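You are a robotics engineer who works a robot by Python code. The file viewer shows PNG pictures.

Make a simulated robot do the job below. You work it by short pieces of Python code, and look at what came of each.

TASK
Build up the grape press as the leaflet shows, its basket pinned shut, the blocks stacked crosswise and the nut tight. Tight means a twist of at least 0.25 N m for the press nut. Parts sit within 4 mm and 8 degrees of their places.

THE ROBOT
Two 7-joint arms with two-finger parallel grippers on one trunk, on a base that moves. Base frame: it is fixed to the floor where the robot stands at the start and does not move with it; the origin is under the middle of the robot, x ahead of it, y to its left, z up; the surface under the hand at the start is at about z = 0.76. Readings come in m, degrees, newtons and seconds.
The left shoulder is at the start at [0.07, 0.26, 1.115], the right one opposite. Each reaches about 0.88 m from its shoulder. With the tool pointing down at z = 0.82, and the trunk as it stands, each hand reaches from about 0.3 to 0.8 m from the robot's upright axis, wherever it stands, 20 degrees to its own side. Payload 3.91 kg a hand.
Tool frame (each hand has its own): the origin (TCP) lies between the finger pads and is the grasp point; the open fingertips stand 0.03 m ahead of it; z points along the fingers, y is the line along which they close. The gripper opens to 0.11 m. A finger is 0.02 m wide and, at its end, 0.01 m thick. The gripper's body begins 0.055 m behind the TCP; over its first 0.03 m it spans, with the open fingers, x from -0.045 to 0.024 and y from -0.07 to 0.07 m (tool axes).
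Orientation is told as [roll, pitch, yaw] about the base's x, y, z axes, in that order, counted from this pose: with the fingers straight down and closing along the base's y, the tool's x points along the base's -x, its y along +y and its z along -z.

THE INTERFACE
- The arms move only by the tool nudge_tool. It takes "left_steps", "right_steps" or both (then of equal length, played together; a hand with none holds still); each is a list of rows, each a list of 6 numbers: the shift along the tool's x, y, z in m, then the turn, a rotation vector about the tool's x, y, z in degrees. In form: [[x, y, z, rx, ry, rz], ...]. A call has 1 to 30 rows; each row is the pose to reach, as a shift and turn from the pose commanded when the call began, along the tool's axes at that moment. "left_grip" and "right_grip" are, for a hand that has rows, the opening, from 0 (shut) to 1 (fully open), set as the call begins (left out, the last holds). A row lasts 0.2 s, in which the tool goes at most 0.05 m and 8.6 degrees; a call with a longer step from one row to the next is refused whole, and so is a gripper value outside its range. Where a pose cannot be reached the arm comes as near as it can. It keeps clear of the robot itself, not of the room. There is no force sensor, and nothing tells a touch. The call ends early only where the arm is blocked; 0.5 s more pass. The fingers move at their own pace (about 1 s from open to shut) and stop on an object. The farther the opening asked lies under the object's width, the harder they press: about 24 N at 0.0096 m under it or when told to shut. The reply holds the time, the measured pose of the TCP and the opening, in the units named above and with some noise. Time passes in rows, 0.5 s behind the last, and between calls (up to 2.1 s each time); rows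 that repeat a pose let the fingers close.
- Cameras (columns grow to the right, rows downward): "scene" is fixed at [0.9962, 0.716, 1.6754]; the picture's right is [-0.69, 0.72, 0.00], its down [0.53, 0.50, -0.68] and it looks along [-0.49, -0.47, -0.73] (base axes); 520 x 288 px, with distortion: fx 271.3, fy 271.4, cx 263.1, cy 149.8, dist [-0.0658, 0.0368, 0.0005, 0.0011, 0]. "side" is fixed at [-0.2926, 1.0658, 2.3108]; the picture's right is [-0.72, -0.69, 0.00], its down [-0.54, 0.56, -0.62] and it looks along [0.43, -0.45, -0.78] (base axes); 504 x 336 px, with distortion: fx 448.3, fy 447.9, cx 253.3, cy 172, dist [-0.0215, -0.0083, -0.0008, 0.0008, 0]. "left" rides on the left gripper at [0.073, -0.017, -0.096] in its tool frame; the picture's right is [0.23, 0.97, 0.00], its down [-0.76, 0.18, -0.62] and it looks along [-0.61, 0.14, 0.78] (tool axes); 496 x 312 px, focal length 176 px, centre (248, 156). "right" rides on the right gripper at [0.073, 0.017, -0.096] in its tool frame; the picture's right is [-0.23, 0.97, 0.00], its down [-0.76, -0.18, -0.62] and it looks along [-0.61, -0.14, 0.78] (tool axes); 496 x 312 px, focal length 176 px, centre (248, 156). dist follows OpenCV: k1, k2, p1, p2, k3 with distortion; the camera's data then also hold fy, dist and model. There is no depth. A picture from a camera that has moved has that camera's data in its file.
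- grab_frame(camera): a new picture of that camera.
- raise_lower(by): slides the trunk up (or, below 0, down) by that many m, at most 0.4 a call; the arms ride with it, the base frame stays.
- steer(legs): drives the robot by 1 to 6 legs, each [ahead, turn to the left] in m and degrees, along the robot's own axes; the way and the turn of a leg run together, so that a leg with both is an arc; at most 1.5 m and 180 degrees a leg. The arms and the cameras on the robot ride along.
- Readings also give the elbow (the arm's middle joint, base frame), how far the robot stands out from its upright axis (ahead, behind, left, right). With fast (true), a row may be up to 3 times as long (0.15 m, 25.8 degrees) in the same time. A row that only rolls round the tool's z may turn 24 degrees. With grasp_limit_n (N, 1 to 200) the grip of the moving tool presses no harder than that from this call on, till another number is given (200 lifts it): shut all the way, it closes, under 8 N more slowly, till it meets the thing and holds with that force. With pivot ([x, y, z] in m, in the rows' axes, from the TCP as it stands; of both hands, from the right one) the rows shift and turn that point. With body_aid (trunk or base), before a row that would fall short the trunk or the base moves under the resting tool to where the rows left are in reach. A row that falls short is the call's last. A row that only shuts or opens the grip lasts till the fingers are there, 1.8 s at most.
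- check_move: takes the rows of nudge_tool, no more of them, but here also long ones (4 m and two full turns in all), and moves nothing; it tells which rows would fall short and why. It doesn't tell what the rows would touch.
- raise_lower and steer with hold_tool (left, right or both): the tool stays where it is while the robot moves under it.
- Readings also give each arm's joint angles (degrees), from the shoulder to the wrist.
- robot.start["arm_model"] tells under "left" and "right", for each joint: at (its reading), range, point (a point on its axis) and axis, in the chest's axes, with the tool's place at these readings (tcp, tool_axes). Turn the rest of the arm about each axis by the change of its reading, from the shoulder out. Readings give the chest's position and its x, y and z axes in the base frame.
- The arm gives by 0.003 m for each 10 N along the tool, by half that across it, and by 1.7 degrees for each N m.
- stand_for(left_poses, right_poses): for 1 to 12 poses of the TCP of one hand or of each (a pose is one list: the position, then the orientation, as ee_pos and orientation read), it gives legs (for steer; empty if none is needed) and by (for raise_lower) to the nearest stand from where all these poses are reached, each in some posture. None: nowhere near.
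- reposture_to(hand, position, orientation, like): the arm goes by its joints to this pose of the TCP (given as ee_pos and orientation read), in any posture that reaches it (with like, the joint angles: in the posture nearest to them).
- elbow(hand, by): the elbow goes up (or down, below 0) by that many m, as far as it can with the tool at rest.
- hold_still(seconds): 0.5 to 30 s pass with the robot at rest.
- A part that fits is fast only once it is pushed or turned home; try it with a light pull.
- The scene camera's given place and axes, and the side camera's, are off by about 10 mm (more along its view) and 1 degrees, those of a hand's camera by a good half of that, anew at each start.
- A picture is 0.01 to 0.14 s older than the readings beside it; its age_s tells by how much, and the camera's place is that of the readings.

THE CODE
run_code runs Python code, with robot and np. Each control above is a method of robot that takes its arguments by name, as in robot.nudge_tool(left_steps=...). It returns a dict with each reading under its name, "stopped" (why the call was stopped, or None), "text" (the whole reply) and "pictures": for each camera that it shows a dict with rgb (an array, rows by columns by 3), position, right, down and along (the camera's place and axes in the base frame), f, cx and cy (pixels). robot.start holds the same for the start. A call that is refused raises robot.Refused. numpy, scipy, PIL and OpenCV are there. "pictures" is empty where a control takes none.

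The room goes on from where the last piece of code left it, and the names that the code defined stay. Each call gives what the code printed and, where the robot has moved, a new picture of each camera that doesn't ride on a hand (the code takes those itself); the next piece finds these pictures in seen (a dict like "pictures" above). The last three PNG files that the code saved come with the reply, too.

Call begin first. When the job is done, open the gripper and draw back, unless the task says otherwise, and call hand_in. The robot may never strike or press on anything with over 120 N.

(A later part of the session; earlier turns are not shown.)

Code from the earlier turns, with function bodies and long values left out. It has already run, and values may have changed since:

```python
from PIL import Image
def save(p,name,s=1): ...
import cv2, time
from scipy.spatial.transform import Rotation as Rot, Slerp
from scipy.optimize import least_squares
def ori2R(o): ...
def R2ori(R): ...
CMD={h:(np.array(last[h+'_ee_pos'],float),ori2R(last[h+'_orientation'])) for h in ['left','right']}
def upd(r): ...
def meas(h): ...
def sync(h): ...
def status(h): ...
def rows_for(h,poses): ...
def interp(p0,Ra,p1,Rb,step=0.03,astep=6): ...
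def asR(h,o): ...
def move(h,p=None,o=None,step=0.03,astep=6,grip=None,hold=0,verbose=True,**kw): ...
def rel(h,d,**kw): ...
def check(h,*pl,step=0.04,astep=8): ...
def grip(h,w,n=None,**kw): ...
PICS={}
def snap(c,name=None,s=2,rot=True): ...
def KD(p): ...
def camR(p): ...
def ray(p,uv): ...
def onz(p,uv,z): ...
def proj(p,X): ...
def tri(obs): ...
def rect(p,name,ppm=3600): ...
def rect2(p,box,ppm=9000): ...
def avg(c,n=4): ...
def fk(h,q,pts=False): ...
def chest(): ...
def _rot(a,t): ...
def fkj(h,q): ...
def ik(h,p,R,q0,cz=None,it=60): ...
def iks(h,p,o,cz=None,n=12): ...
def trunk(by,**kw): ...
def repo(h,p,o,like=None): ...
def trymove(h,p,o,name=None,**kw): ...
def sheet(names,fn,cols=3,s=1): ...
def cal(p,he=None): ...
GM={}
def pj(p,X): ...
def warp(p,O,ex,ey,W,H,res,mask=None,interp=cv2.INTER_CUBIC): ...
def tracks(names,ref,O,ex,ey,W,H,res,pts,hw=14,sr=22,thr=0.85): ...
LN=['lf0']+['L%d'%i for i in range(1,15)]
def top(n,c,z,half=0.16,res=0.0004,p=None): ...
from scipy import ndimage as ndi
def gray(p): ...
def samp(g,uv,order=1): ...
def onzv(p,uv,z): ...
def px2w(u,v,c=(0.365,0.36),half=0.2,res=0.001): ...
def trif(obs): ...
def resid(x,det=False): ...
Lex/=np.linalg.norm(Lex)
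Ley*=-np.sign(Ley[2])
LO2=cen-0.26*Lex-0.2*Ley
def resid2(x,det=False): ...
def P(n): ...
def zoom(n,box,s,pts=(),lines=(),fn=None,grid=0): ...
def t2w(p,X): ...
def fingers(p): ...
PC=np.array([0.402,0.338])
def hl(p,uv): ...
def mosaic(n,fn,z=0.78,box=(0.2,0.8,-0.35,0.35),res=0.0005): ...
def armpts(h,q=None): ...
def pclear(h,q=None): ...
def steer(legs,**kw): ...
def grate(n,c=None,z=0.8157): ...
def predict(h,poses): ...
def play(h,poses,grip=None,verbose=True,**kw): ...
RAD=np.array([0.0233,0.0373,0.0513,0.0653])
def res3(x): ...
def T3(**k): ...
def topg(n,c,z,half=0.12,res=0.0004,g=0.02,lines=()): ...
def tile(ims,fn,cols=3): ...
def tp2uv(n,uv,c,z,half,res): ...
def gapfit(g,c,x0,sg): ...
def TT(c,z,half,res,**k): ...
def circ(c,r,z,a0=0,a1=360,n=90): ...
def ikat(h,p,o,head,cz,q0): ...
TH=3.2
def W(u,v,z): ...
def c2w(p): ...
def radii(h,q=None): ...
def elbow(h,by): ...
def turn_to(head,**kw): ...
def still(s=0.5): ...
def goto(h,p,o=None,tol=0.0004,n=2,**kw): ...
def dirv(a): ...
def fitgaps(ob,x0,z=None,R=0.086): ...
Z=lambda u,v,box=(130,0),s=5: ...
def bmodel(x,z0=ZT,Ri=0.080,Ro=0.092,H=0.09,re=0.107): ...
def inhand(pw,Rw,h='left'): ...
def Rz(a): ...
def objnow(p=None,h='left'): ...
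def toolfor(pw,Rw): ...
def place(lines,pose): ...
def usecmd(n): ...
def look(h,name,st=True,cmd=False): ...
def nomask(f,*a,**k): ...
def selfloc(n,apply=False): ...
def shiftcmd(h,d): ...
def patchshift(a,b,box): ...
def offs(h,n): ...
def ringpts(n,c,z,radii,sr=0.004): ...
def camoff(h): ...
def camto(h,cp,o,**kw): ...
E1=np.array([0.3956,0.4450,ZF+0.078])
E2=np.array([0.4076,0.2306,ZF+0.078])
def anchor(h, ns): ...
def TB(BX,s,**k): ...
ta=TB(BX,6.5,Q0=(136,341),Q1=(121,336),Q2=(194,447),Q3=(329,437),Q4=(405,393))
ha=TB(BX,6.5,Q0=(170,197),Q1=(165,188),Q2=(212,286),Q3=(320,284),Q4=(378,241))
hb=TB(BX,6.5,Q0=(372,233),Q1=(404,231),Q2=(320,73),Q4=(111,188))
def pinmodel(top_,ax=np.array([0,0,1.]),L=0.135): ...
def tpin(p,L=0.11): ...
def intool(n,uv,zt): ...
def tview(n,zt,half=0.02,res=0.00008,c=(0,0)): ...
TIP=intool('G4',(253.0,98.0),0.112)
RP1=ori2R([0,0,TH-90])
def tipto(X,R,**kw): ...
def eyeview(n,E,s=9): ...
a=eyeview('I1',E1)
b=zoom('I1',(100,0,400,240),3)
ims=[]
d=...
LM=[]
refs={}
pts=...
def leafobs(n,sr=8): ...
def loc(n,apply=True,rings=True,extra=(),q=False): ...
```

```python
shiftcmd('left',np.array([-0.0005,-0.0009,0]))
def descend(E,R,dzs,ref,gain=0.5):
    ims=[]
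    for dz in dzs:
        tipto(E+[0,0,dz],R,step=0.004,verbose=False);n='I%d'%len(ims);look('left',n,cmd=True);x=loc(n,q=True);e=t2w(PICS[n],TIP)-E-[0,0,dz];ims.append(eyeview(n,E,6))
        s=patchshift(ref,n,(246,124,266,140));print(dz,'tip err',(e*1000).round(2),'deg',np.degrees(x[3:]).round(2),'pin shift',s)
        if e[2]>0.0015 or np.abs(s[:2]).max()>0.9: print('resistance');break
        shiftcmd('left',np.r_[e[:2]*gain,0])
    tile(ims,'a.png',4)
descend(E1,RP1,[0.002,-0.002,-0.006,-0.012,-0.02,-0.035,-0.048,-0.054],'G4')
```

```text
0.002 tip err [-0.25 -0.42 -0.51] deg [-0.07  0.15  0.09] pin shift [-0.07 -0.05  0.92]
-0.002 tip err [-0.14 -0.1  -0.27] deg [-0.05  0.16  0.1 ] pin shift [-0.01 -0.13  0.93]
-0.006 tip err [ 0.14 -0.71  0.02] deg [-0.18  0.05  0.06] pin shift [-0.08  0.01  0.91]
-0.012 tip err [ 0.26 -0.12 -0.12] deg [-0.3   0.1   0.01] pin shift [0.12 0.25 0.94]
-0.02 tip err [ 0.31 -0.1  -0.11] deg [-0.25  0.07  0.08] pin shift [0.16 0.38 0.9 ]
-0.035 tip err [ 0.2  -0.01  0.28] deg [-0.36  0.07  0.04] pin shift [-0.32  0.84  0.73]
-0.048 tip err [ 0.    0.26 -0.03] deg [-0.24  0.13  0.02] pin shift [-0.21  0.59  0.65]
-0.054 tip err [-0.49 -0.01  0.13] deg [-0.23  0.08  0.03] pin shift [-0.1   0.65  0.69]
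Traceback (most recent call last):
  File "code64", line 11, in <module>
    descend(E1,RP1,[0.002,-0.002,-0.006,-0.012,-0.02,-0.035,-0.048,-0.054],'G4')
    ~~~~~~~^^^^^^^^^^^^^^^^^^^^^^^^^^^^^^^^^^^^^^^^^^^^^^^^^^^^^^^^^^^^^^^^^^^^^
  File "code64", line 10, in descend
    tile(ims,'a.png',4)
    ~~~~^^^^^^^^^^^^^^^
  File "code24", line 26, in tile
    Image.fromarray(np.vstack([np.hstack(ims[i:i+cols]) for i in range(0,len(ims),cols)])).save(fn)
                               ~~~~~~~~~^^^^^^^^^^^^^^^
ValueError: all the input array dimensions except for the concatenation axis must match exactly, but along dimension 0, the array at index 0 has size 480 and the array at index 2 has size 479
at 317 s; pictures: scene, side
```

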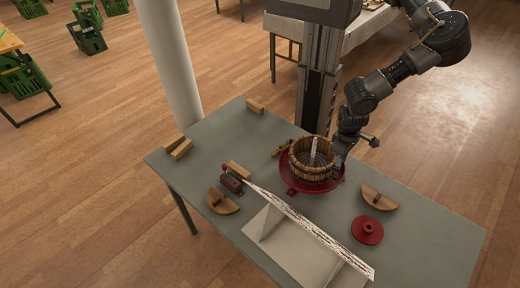

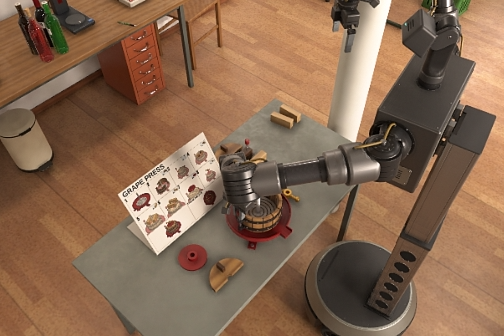

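```python
def tile(ims,fn,cols=3):
    H=max(i.shape[0] for i in ims);W_=max(i.shape[1] for i in ims);ims=[np.pad(i,((0,H-i.shape[0]),(0,W_-i.shape[1]),(0,0))) for i in ims]
    cols=min(cols,len(ims))
    while len(ims)%cols: ims.append(ims[0]*0)
    Image.fromarray(np.vstack([np.hstack(ims[i:i+cols]) for i in range(0,len(ims),cols)])).save(fn)
tile([zoom('I%d'%i,(225,70,285,150),6) for i in range(8)],'b.png',4)
def descend(E,R,dzs,ref,gain=0.5,lim=0.0015):
    ims=[]
    for dz in dzs:
        tipto(E+[0,0,dz],R,step=0.004,verbose=False);n='I%d'%len(ims);look('left',n,cmd=True);x=loc(n,q=True);e=t2w(PICS[n],TIP)-E-[0,0,dz];ims.append(zoom(n,(225,70,285,150),6))
        s=patchshift(ref,n,(242,148,270,174));print(dz,'tip err',(e*1000).round(2),'deg',np.degrees(x[3:]).round(2),'pin shift',s)
        if e[2]>lim: print('resistance');break
        shiftcmd('left',np.r_[e[:2]*gain,0])
    tile(ims,'a.png',4)
descend(E1,RP1,[-0.057,-0.060,-0.063,-0.066,-0.069,-0.072,-0.075],'I7')
```

```text
-0.057 tip err [-0.69 -0.06  0.42] deg [-0.19  0.23  0.03] pin shift [0.1  0.58 0.94]
-0.06 tip err [-0.06  0.16  0.76] deg [-0.05  0.42 -0.  ] pin shift [-0.01  0.02  0.91]
-0.063 tip err [0.04 0.07 1.38] deg [0.   0.38 0.01] pin shift [-0.06 -0.12  0.91]
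-0.066 tip err [-0.06 -0.03  1.28] deg [0.12 0.42 0.02] pin shift [-0.04 -0.14  0.91]
-0.069 tip err [0.28 0.29 1.54] deg [-0.01  0.38 -0.12] pin shift [-0.07 -0.22  0.9 ]
resistance
at 322 s; pictures: scene, side, b.png, a.png
```

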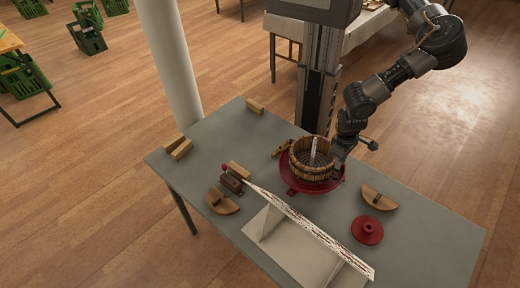

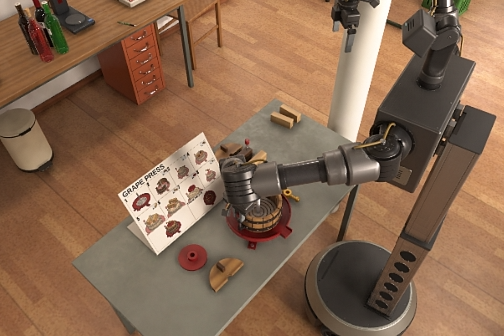

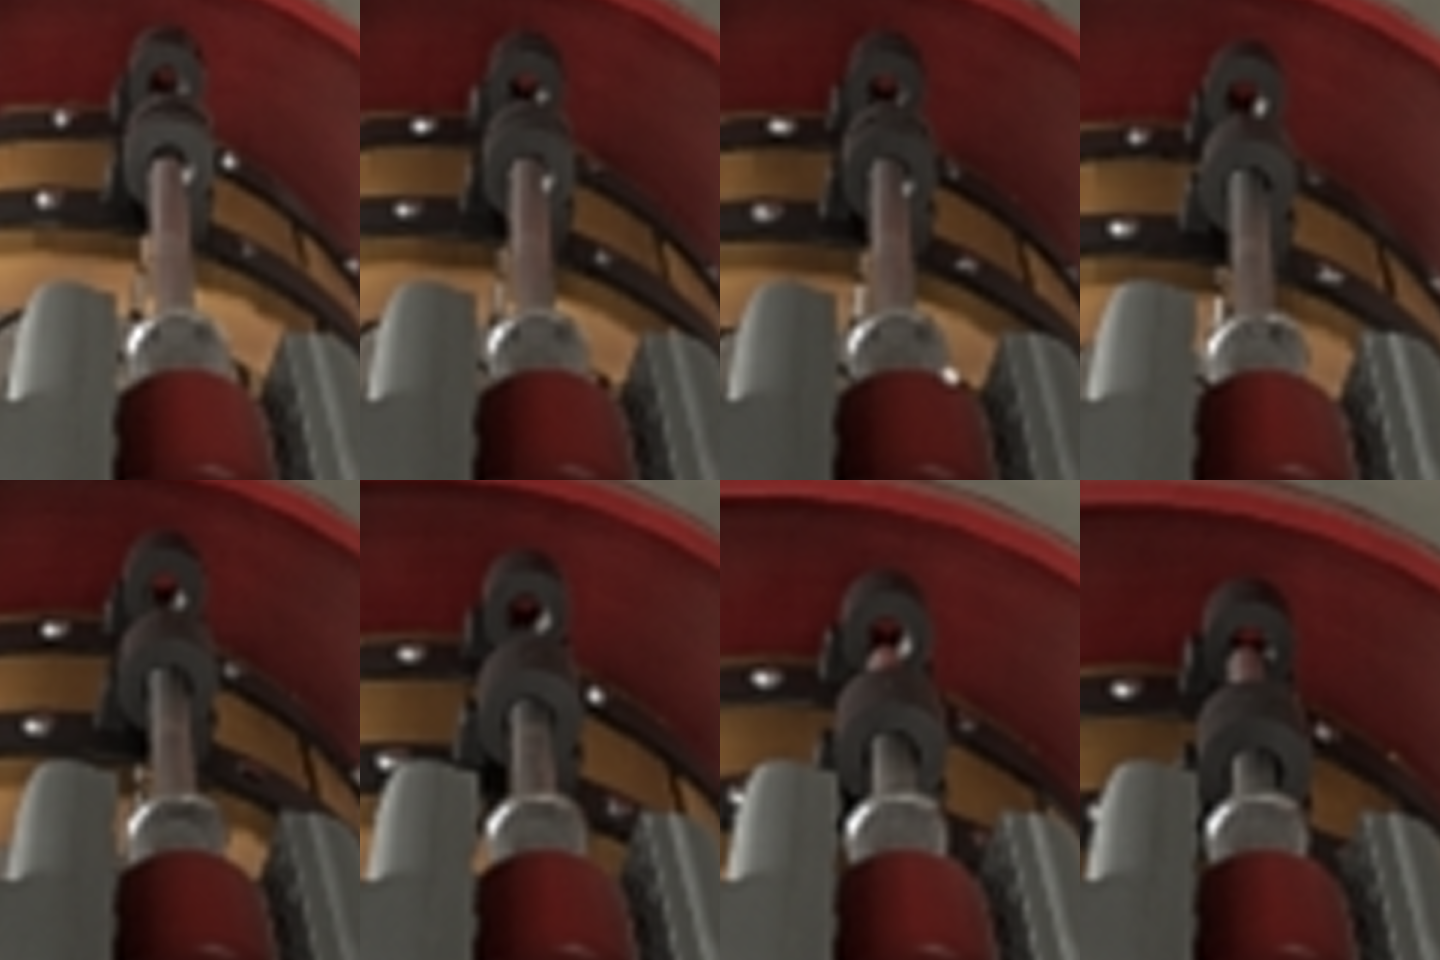

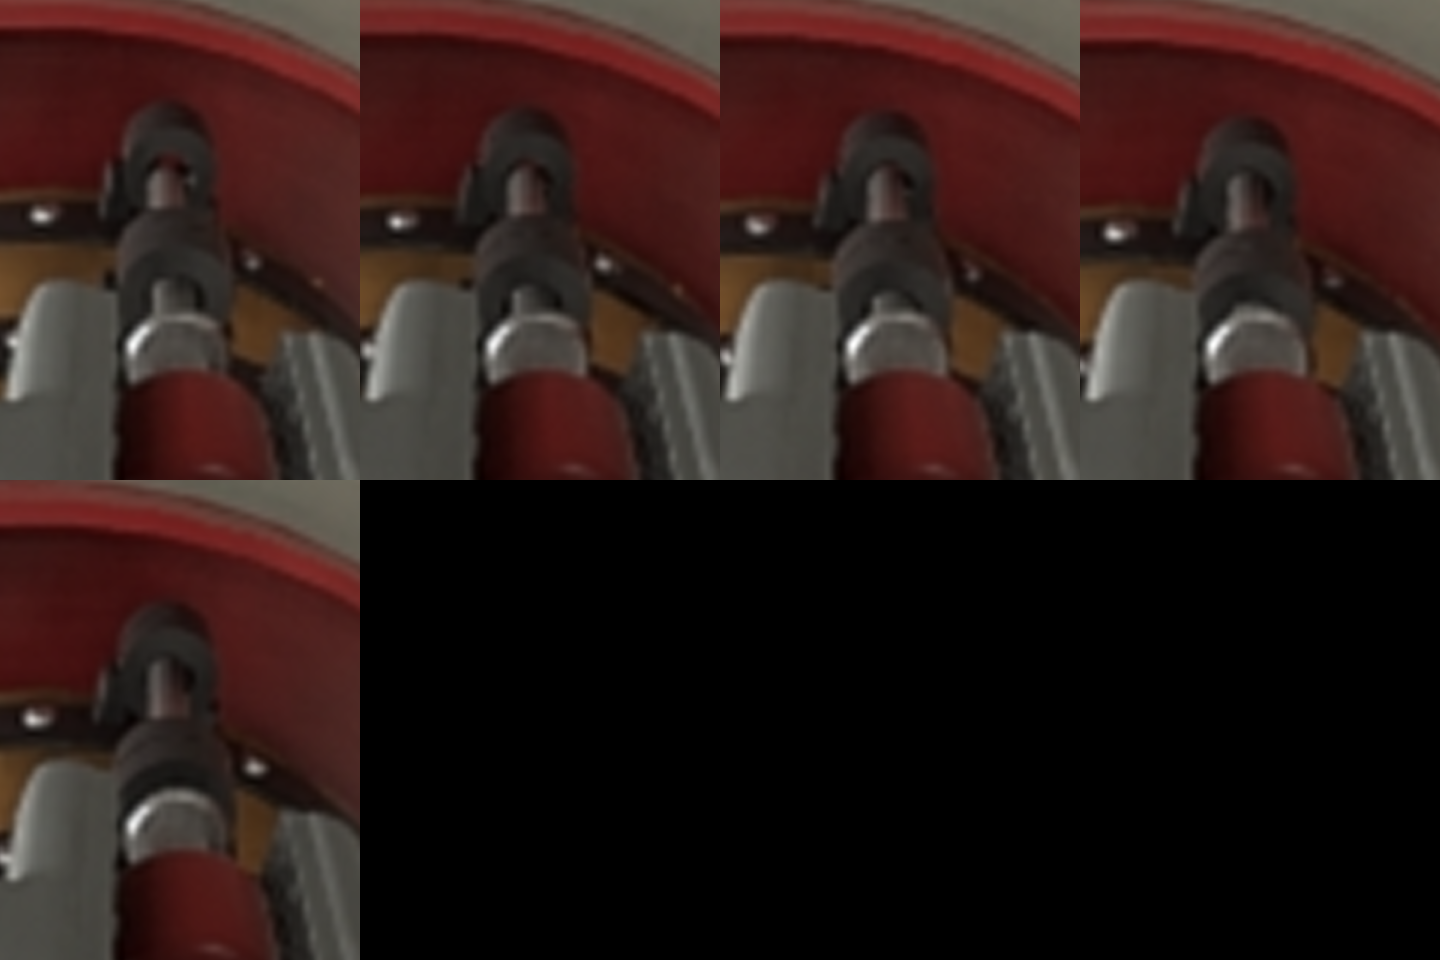

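```python
descend(E1,RP1,[-0.071,-0.073,-0.075,-0.077,-0.079],'I0',gain=0.0,lim=0.0038)
```

```text
-0.071 tip err [0.09 0.11 1.97] deg [ 0.01  0.5  -0.08] pin shift [-0.02 -0.03  1.  ]
-0.073 tip err [0.07 0.16 1.26] deg [-0.09  0.25 -0.08] pin shift [0.15 0.27 0.97]
-0.075 tip err [0.18 0.3  1.59] deg [-0.03  0.42 -0.11] pin shift [0.12 0.18 0.93]
-0.077 tip err [0.06 0.04 3.03] deg [ 0.01  0.2  -0.05] pin shift [0.13 0.2  0.93]
-0.079 tip err [0.21 0.56 5.21] deg [ 0.15  0.42 -0.13] pin shift [0.11 0.03 0.92]
resistance
at 327 s; pictures: scene, side, a.png
```

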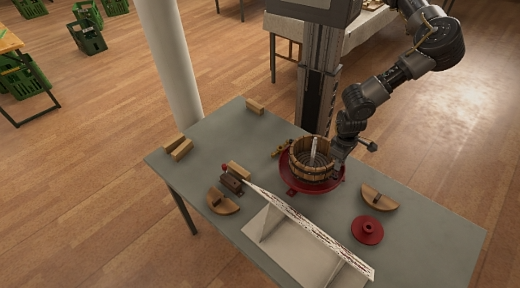

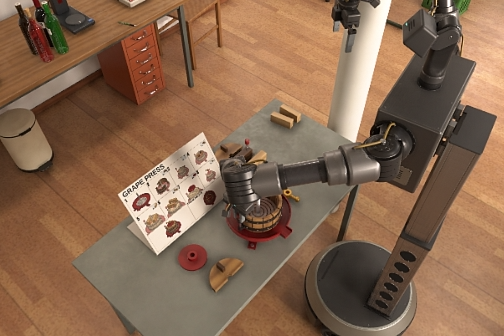

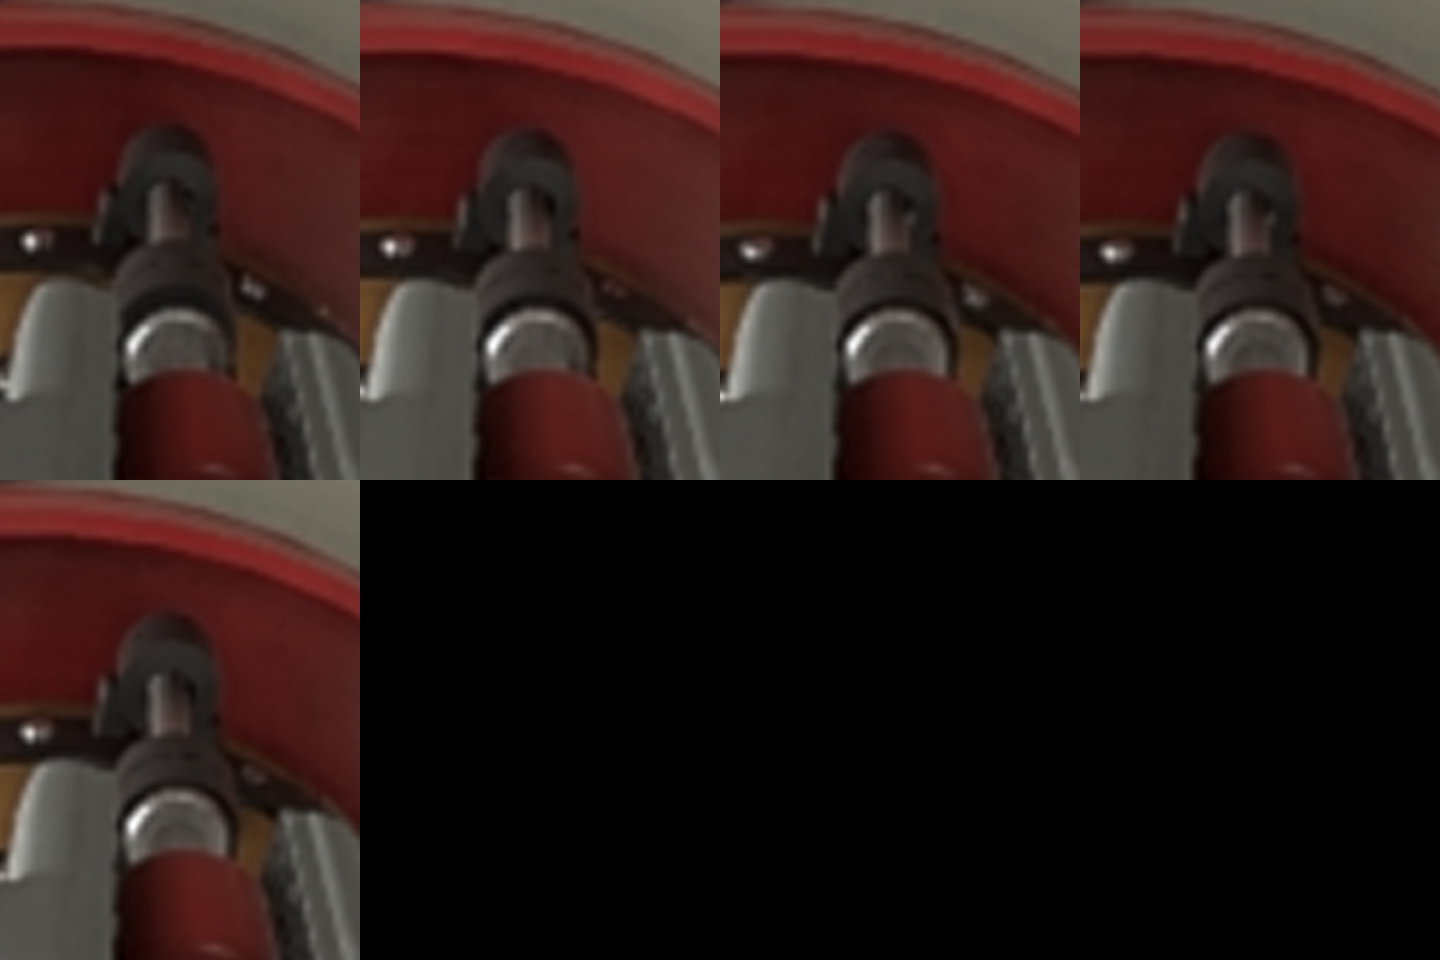

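```python
tipto(E1+[0,0,-0.075],RP1,step=0.004,verbose=False)
grip('left',0.045)
rel('left',[0,0,0.06],step=0.015);look('left','J1',cmd=True);loc('J1')
zoom('J1',(130,30,380,210),5,fn='b.png')
rel('left',[0.02,0,0.06]);move('left',[0.42,0.33,1.12],[0,0,-70])
turn_to(-12);trunk(-0.08)
gp=np.array([0.6752,0.1270,0.8715])
move('left',gp+[0,0,0.09],[0,0,-88]);look('left','G0')
move('left',gp+[0,0,0.045],[0,0,-88],step=0.02);look('left','G1');anchor('left',['G0','G1'])
x=loc('G1',rings=False)
zoom('G1',(190,30,330,170),7,lines=pinmodel(ta[0],ta[0]-ha[0],0.066)+[circ(hb[0],0.0035,hb[0][2])],fn='a.png');
```

```text
left t 328.6 pos [0.3955 0.4477 0.9246] ori [ -0.2  -0.1 -86.8] w 0.0451 q [81.5, 41.8, -123.5, 92.5, -51.2, -7.7, 41.0] err mm [0.8 0.7 0.8] stop None
left t 330.1 pos [0.3952 0.4486 0.9845] ori [ -0.2  -0.1 -86.8] w 0.0451 q [89.7, 44.3, -124.1, 100.0, -56.3, -5.6, 45.2] err mm [0.5 1.6 0.7] stop None
J1 true-assumed mm [-0.06  0.79  0.15] deg [-0.02  0.22  0.06] n 27 174 res 0.05
left t 331.6 pos [0.4147 0.4487 1.0452] ori [ -0.2  -0.1 -86.8] w 0.0451 q [96.5, 44.4, -121.3, 101.5, -63.0, -0.4, 46.9] err mm [0.  1.7 1.4] stop None
left t 333.9 pos [0.4213 0.3319 1.1223] ori [  0.1  -0.1 -70. ] w 0.0451 q [101.7, 33.4, -112.5, 113.0, -71.4, 2.8, 86.2] err mm [1.3 1.9 2.3] stop None
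base [-0.0008, 0.002, -12.4] [0.0004, -0.0005, 1.4052] None
pillar 0.183 0.46
chest [0.0002, 0.0001, 1.3255] None
left t 339.5 pos [0.6751 0.1269 0.9617] ori [  0.   0. -88.] w 0.0451 q [90.5, 20.2, -117.9, 62.4, -65.2, 12.8, 59.1] err mm [-0.1 -0.1  0.2] stop None
left t 341.0 pos [0.6746 0.1275 0.9158] ori [  0.    0.  -87.9] w 0.0451 q [86.1, 18.1, -120.8, 57.7, -60.4, 13.2, 58.3] err mm [-0.6  0.5 -0.7] stop None
anchor [-0.45  0.12 -0.1 ] [-0.02 -0.06  0.04] sd [0.37 0.38 0.27]
G1 true-assumed mm [0. 0. 0.] deg [0. 0. 0.] n 0 0 res 0.0
at 341 s; pictures: scene, side, b.png, a.png
```

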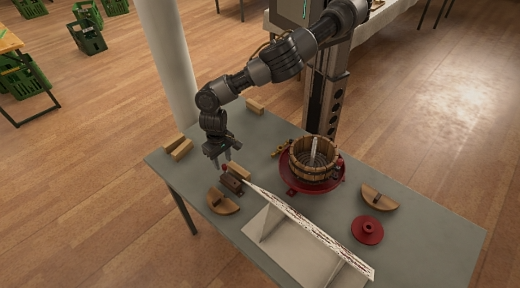

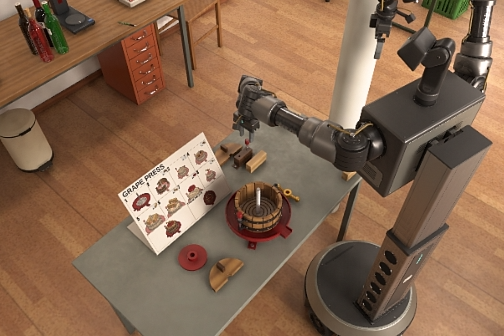

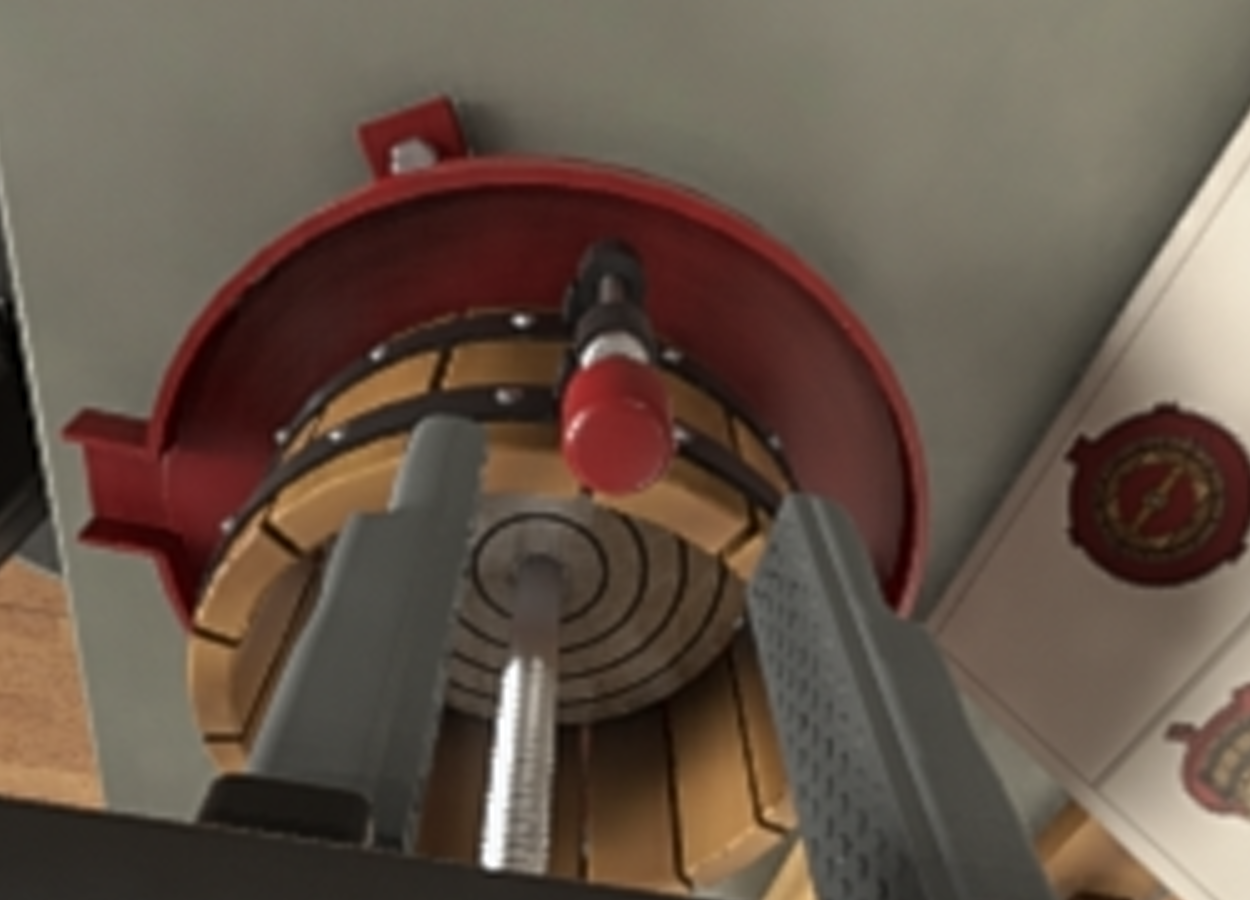

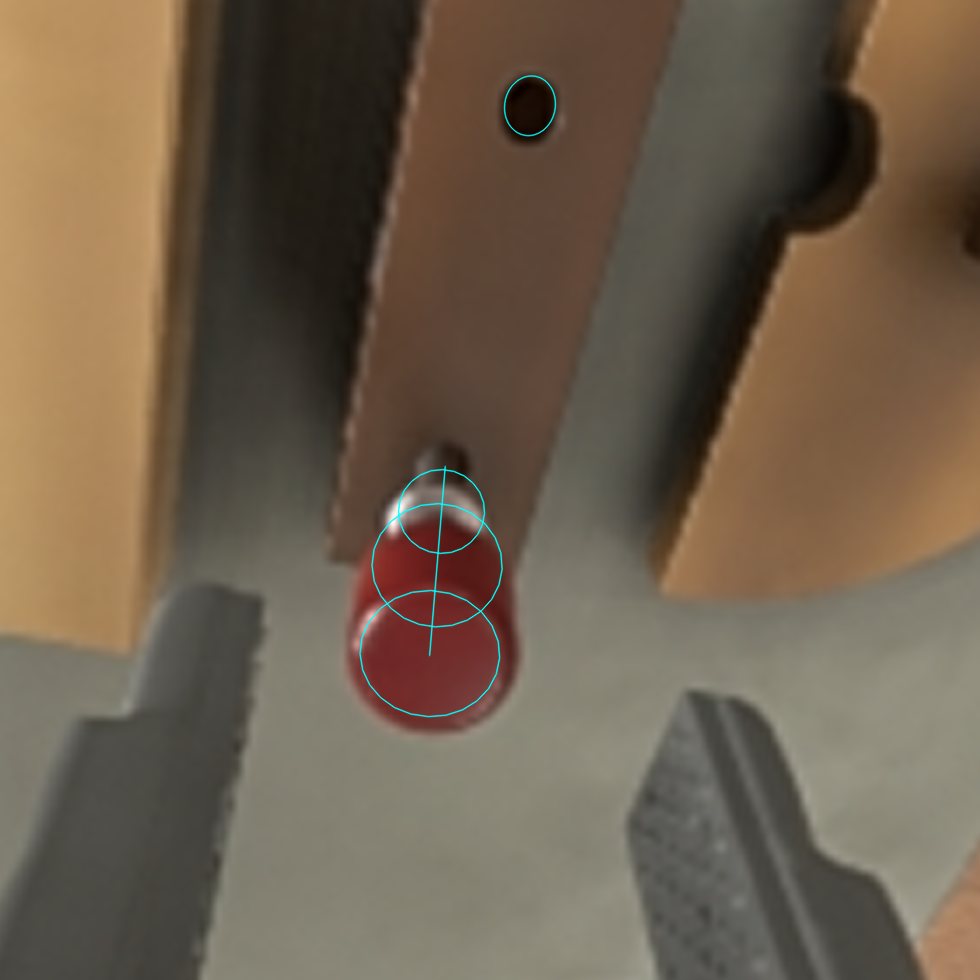

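```python
move('left',gp+[0,-0.0005,0],[0,0,-88],step=0.012,hold=1)
grip('left',0.028);grip('left',0.0,n=24)
rel('left',[0,0,0.02],step=0.005);rel('left',[0,0,0.055],step=0.01)
move('left',[0.62,0.13,0.99],[0,0,-87]);move('left',[0.52,0.10,0.99],[0,0,-87])
look('left','G5',cmd=True)
tile([zoom(n,(220,80,290,190),9,grid=10) for n in ['G4','G5']],'a.png',2)
print(patchshift('G4','G5',(246,124,266,140)),patchshift('G4','G5',(248,92,258,104)),patchshift('G4','G5',(246,156,266,174)))
```

```text
left t 342.8 pos [0.6743 0.1248 0.8699] ori [  0.   0. -88.] w 0.0451 q [80.9, 15.3, -122.0, 50.2, -57.2, 13.9, 55.7] err mm [-0.9 -1.7 -1.6] stop None
left t 343.5 pos [0.6743 0.1248 0.8697] ori [  0.   0. -88.] w 0.0278 q [80.9, 15.2, -122.0, 50.1, -57.1, 13.9, 55.6] err mm [-0.9 -1.7 -1.8] stop None
left t 344.7 pos [0.6744 0.1248 0.8695] ori [  0.   0. -88.] w 0.0199 q [80.9, 15.2, -122.0, 50.0, -57.1, 13.9, 55.6] err mm [-0.8 -1.7 -2. ] stop None
left t 346.0 pos [0.676  0.1256 0.8912] ori [  0.   0. -88.] w 0.0199 q [83.1, 16.5, -120.9, 53.2, -59.1, 13.3, 56.4] err mm [ 0.8 -0.9 -0.3] stop None
left t 347.8 pos [0.6745 0.126  0.9458] ori [  0.   0. -88.] w 0.0199 q [90.2, 19.2, -121.0, 61.6, -62.3, 14.3, 60.0] err mm [-0.7 -0.5 -0.7] stop None
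left t 349.1 pos [0.6205 0.1309 0.989 ] ori [  0.2   0.1 -87. ] w 0.0199 q [95.1, 27.3, -115.4, 83.8, -67.5, 6.7, 72.0] err mm [ 0.5  0.9 -1. ] stop None
left t 350.5 pos [0.5212 0.1006 0.9876] ori [  0.2   0.1 -87. ] w 0.0199 q [93.7, 28.3, -111.3, 107.0, -70.4, -2.7, 92.7] err mm [ 1.2  0.6 -2.4] stop None
[ 0.67 -1.48  0.96] [ 0.81 -1.57  0.97] [ 0.89 -0.48  0.98]
at 351 s; pictures: scene, side, a.png
```

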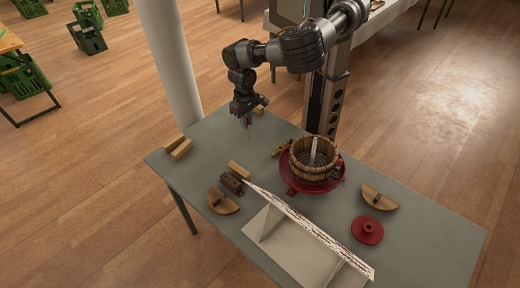

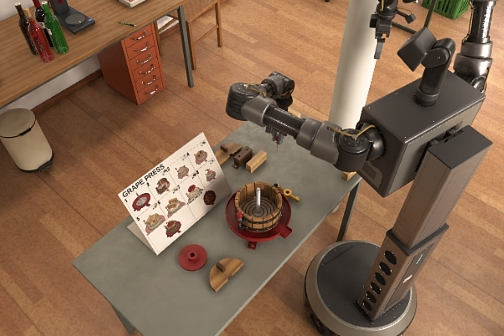

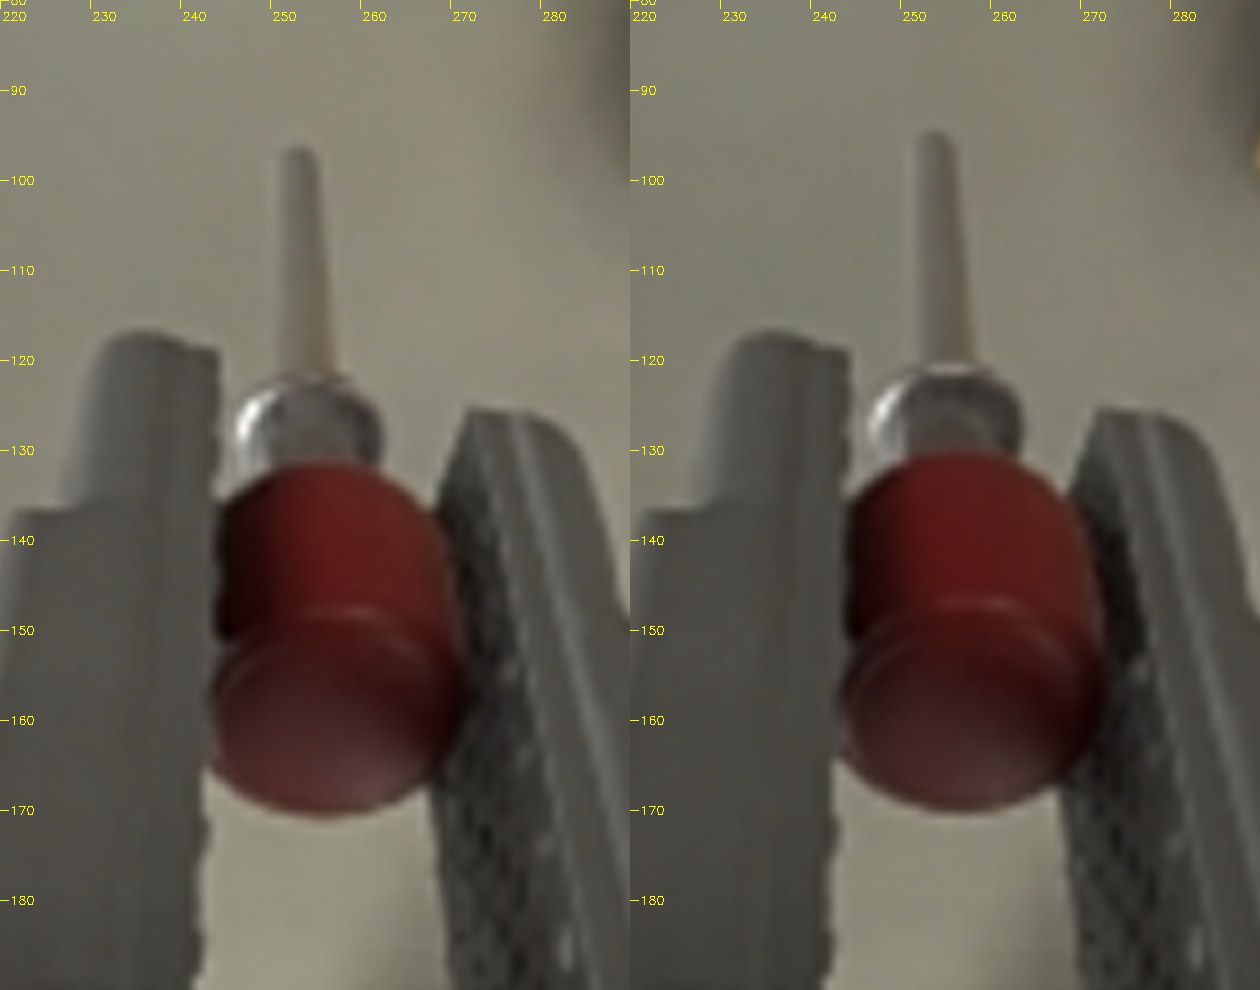

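```python
TIP=intool('G5',(253.8,96.4),0.1115);print(TIP)
move('left',[0.50,0.06,1.03],[0,0,-190]);move('left',[0.46,0.02,1.03],[0,0,-290]);trunk(0.08);turn_to(12)
RP2=ori2R([0,0,TH+90])
tipto(E2+[0,0,0.06],RP2);look('left','I0');
tipto(E2+[0,0,0.012],RP2,step=0.015);look('left','I1');anchor('left',['I0','I1']);x=loc('I1');e=t2w(PICS['I1'],TIP)-E2;print(e*1000)
a=eyeview('I1',E2);b=zoom('I1',(100,0,400,240),3);tile([a,b],'a.png')
```

```text
[0.0002 0.0012 0.1115]
left t 355.2 pos [0.5013 0.0597 1.0305] ori [  0.    0.1 170. ] w 0.0199 q [102.6, 21.3, -116.5, 111.1, -65.6, 3.2, 0.0] err mm [ 1.3 -0.3  0.5] stop None
left t 359.7 pos [0.4597 0.0203 1.0298] ori [ 0.   0.  70.1] w 0.0199 q [107.0, 12.5, -122.0, 115.4, -57.8, 3.6, -88.7] err mm [-0.3  0.3 -0.2] stop None
chest [0.0019, -0.0017, 1.4049] None
base [0.0039, -0.0019, 12.1] [0.0016, -0.0016, 1.4049] None
pillar 0.185 0.544
left t 364.6 pos [0.4077 0.2324 1.0581] ori [-0.2  0.1 93. ] w 0.0199 q [100.9, 15.1, -125.9, 113.4, -55.4, -2.8, -95.0] err mm [-1.1  1.5 -0.2] stop None
left t 366.5 pos [0.4071 0.231  1.0086] ori [-0.2  0.2 93. ] w 0.0199 q [93.2, 15.1, -125.2, 108.5, -56.0, -7.5, -99.0] err mm [-1.7  0.1 -1.7] stop None
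anchor [-2.24  1.43 -0.6 ] [-0.17 -0.22 -0.16] sd [0.6  1.28 0.6 ]
I1 true-assumed mm [0.46 2.02 0.18] deg [-0.07  0.05  0.08] n 28 86 res 0.06
[-1.4567  2.9826 11.5779]
at 367 s; pictures: scene, side, a.png
```

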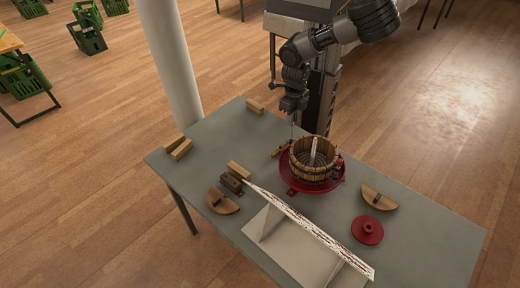

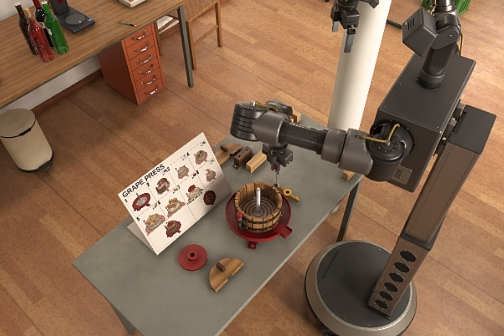

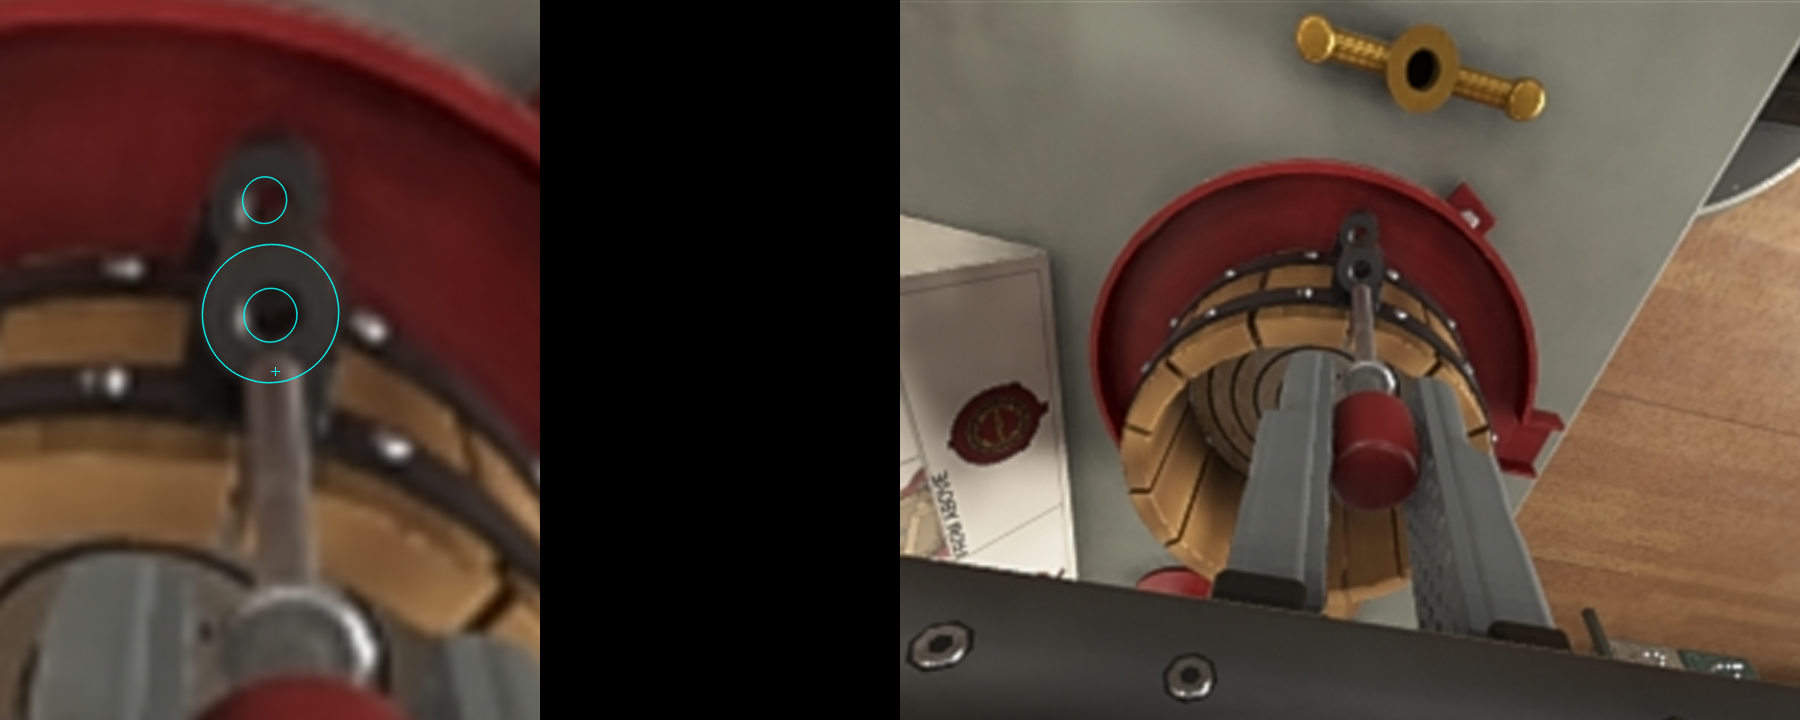

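```python
CMD['left']=PICS['I1']['tool']
def descend(E,R,dzs,ref,gain=0.5,lim=0.0015):
    ims=[]
    for dz in dzs:
        tipto(E+[0,0,dz],R,step=0.004,verbose=False);n='I%d'%len(ims);look('left',n,cmd=True);x=loc(n,q=True);e=t2w(PICS[n],TIP)-E-[0,0,dz];ims.append(zoom(n,(225,70,285,150),6))
        s=patchshift(ref,n,(246,124,266,140));print(dz,'tip err',(e*1000).round(2),'deg',np.degrees(x[3:]).round(2),'pin shift',s)
        if e[2]>lim and dz<0.004: print('resistance');break
        shiftcmd('left',np.r_[e[:2]*gain,e[2]*gain if dz>0.004 else 0])
    tile(ims,'a.png',4)
descend(E2,RP2,[0.008,0.005,0.002,-0.002,-0.007,-0.02,-0.04,-0.054],'G5')
```

```text
0.008 tip err [ 0.41 -0.16 -0.2 ] deg [ 0.16  0.13 -0.09] pin shift [-2.8   0.66  0.6 ]
0.005 tip err [-0.17  0.08  0.56] deg [ 0.19  0.15 -0.06] pin shift [-2.61  1.    0.61]
0.002 tip err [ 0.45 -0.02  0.41] deg [ 0.18  0.2  -0.04] pin shift [-2.76  1.2   0.63]
-0.002 tip err [-0.24 -0.51  0.64] deg [ 0.16  0.15 -0.06] pin shift [-3.03  1.71  0.66]
-0.007 tip err [0.02 0.44 0.51] deg [ 0.14  0.18 -0.04] pin shift [-2.82  1.36  0.63]
-0.02 tip err [-0.82  0.77  0.35] deg [ 0.15  0.2  -0.06] pin shift [-2.86  1.11  0.66]
-0.04 tip err [0.67 0.11 0.51] deg [ 0.11 -0.05  0.02] pin shift [-4.62  2.62  0.53]
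-0.054 tip err [ 0.4  -0.14  0.67] deg [-0.   -0.13  0.02] pin shift [-5.33  0.87  0.48]
at 378 s; pictures: scene, side, a.png
```

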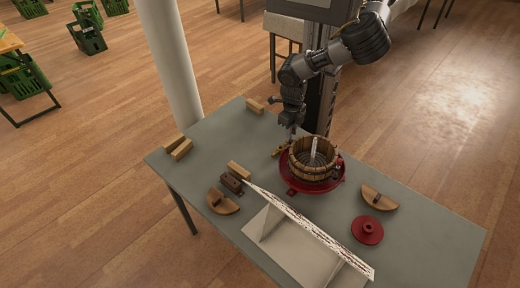

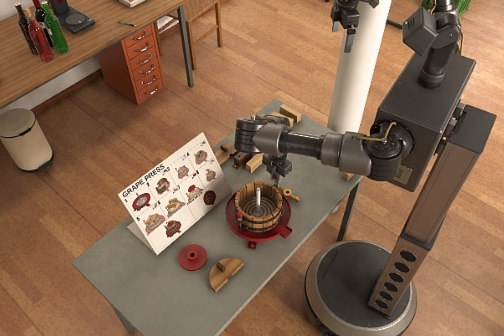

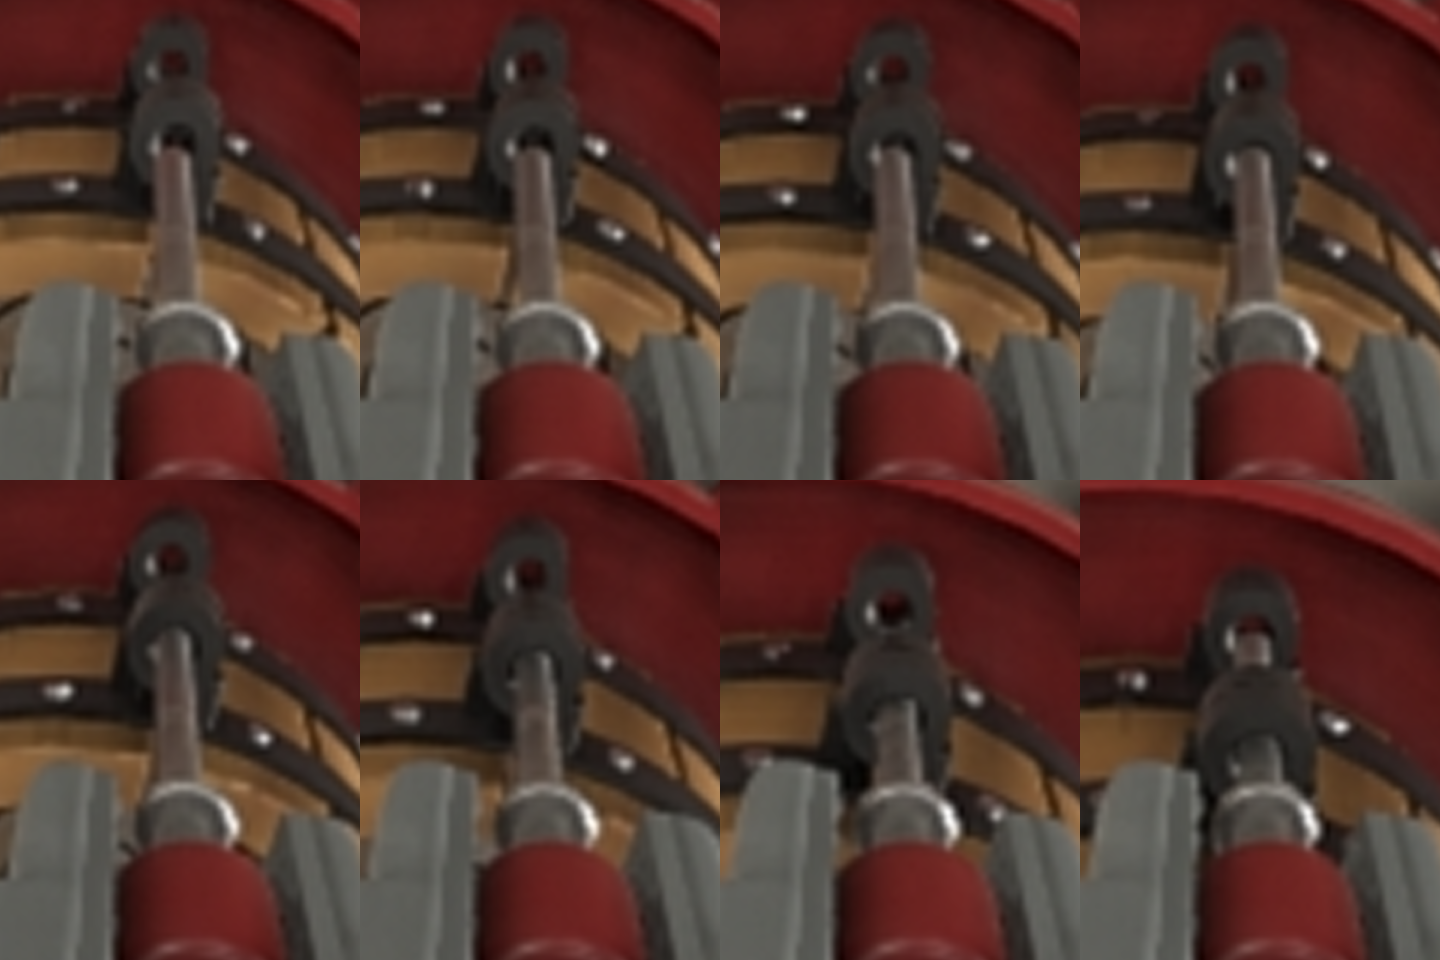

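```python
PICS['G6']=PICS['I7']
descend(E2,RP2,[-0.058,-0.062,-0.066,-0.070,-0.073,-0.075,-0.077,-0.079],'G6',gain=0.2,lim=0.0038)
```

```text
-0.058 tip err [ 0.25 -0.2   0.37] deg [ 0.09 -0.11  0.02] pin shift [-0.    0.08  1.  ]
-0.062 tip err [ 0.13  0.04 -0.17] deg [-0.08 -0.1   0.02] pin shift [0.01 0.11 0.99]
-0.066 tip err [ 0.28 -0.01  0.57] deg [-0.03 -0.2   0.05] pin shift [-0.03  0.12  0.99]
-0.07 tip err [ 0.27 -0.19  0.79] deg [ 0.28 -0.15  0.03] pin shift [-0.05  0.11  0.99]
-0.073 tip err [0.15 0.29 0.18] deg [ 0.16 -0.1   0.04] pin shift [-0.08  0.1   0.98]
-0.075 tip err [ 0.02 -0.07  0.45] deg [ 0.24 -0.08  0.05] pin shift [-0.09  0.08  0.98]
-0.077 tip err [ 0.29 -0.33  2.53] deg [ 0.15 -0.1   0.12] pin shift [-0.1   0.1   0.98]
-0.079 tip err [ 0.63 -0.69  4.64] deg [-0.01 -0.26  0.21] pin shift [-0.11  0.11  0.98]
resistance
at 388 s; pictures: scene, side, a.png
```

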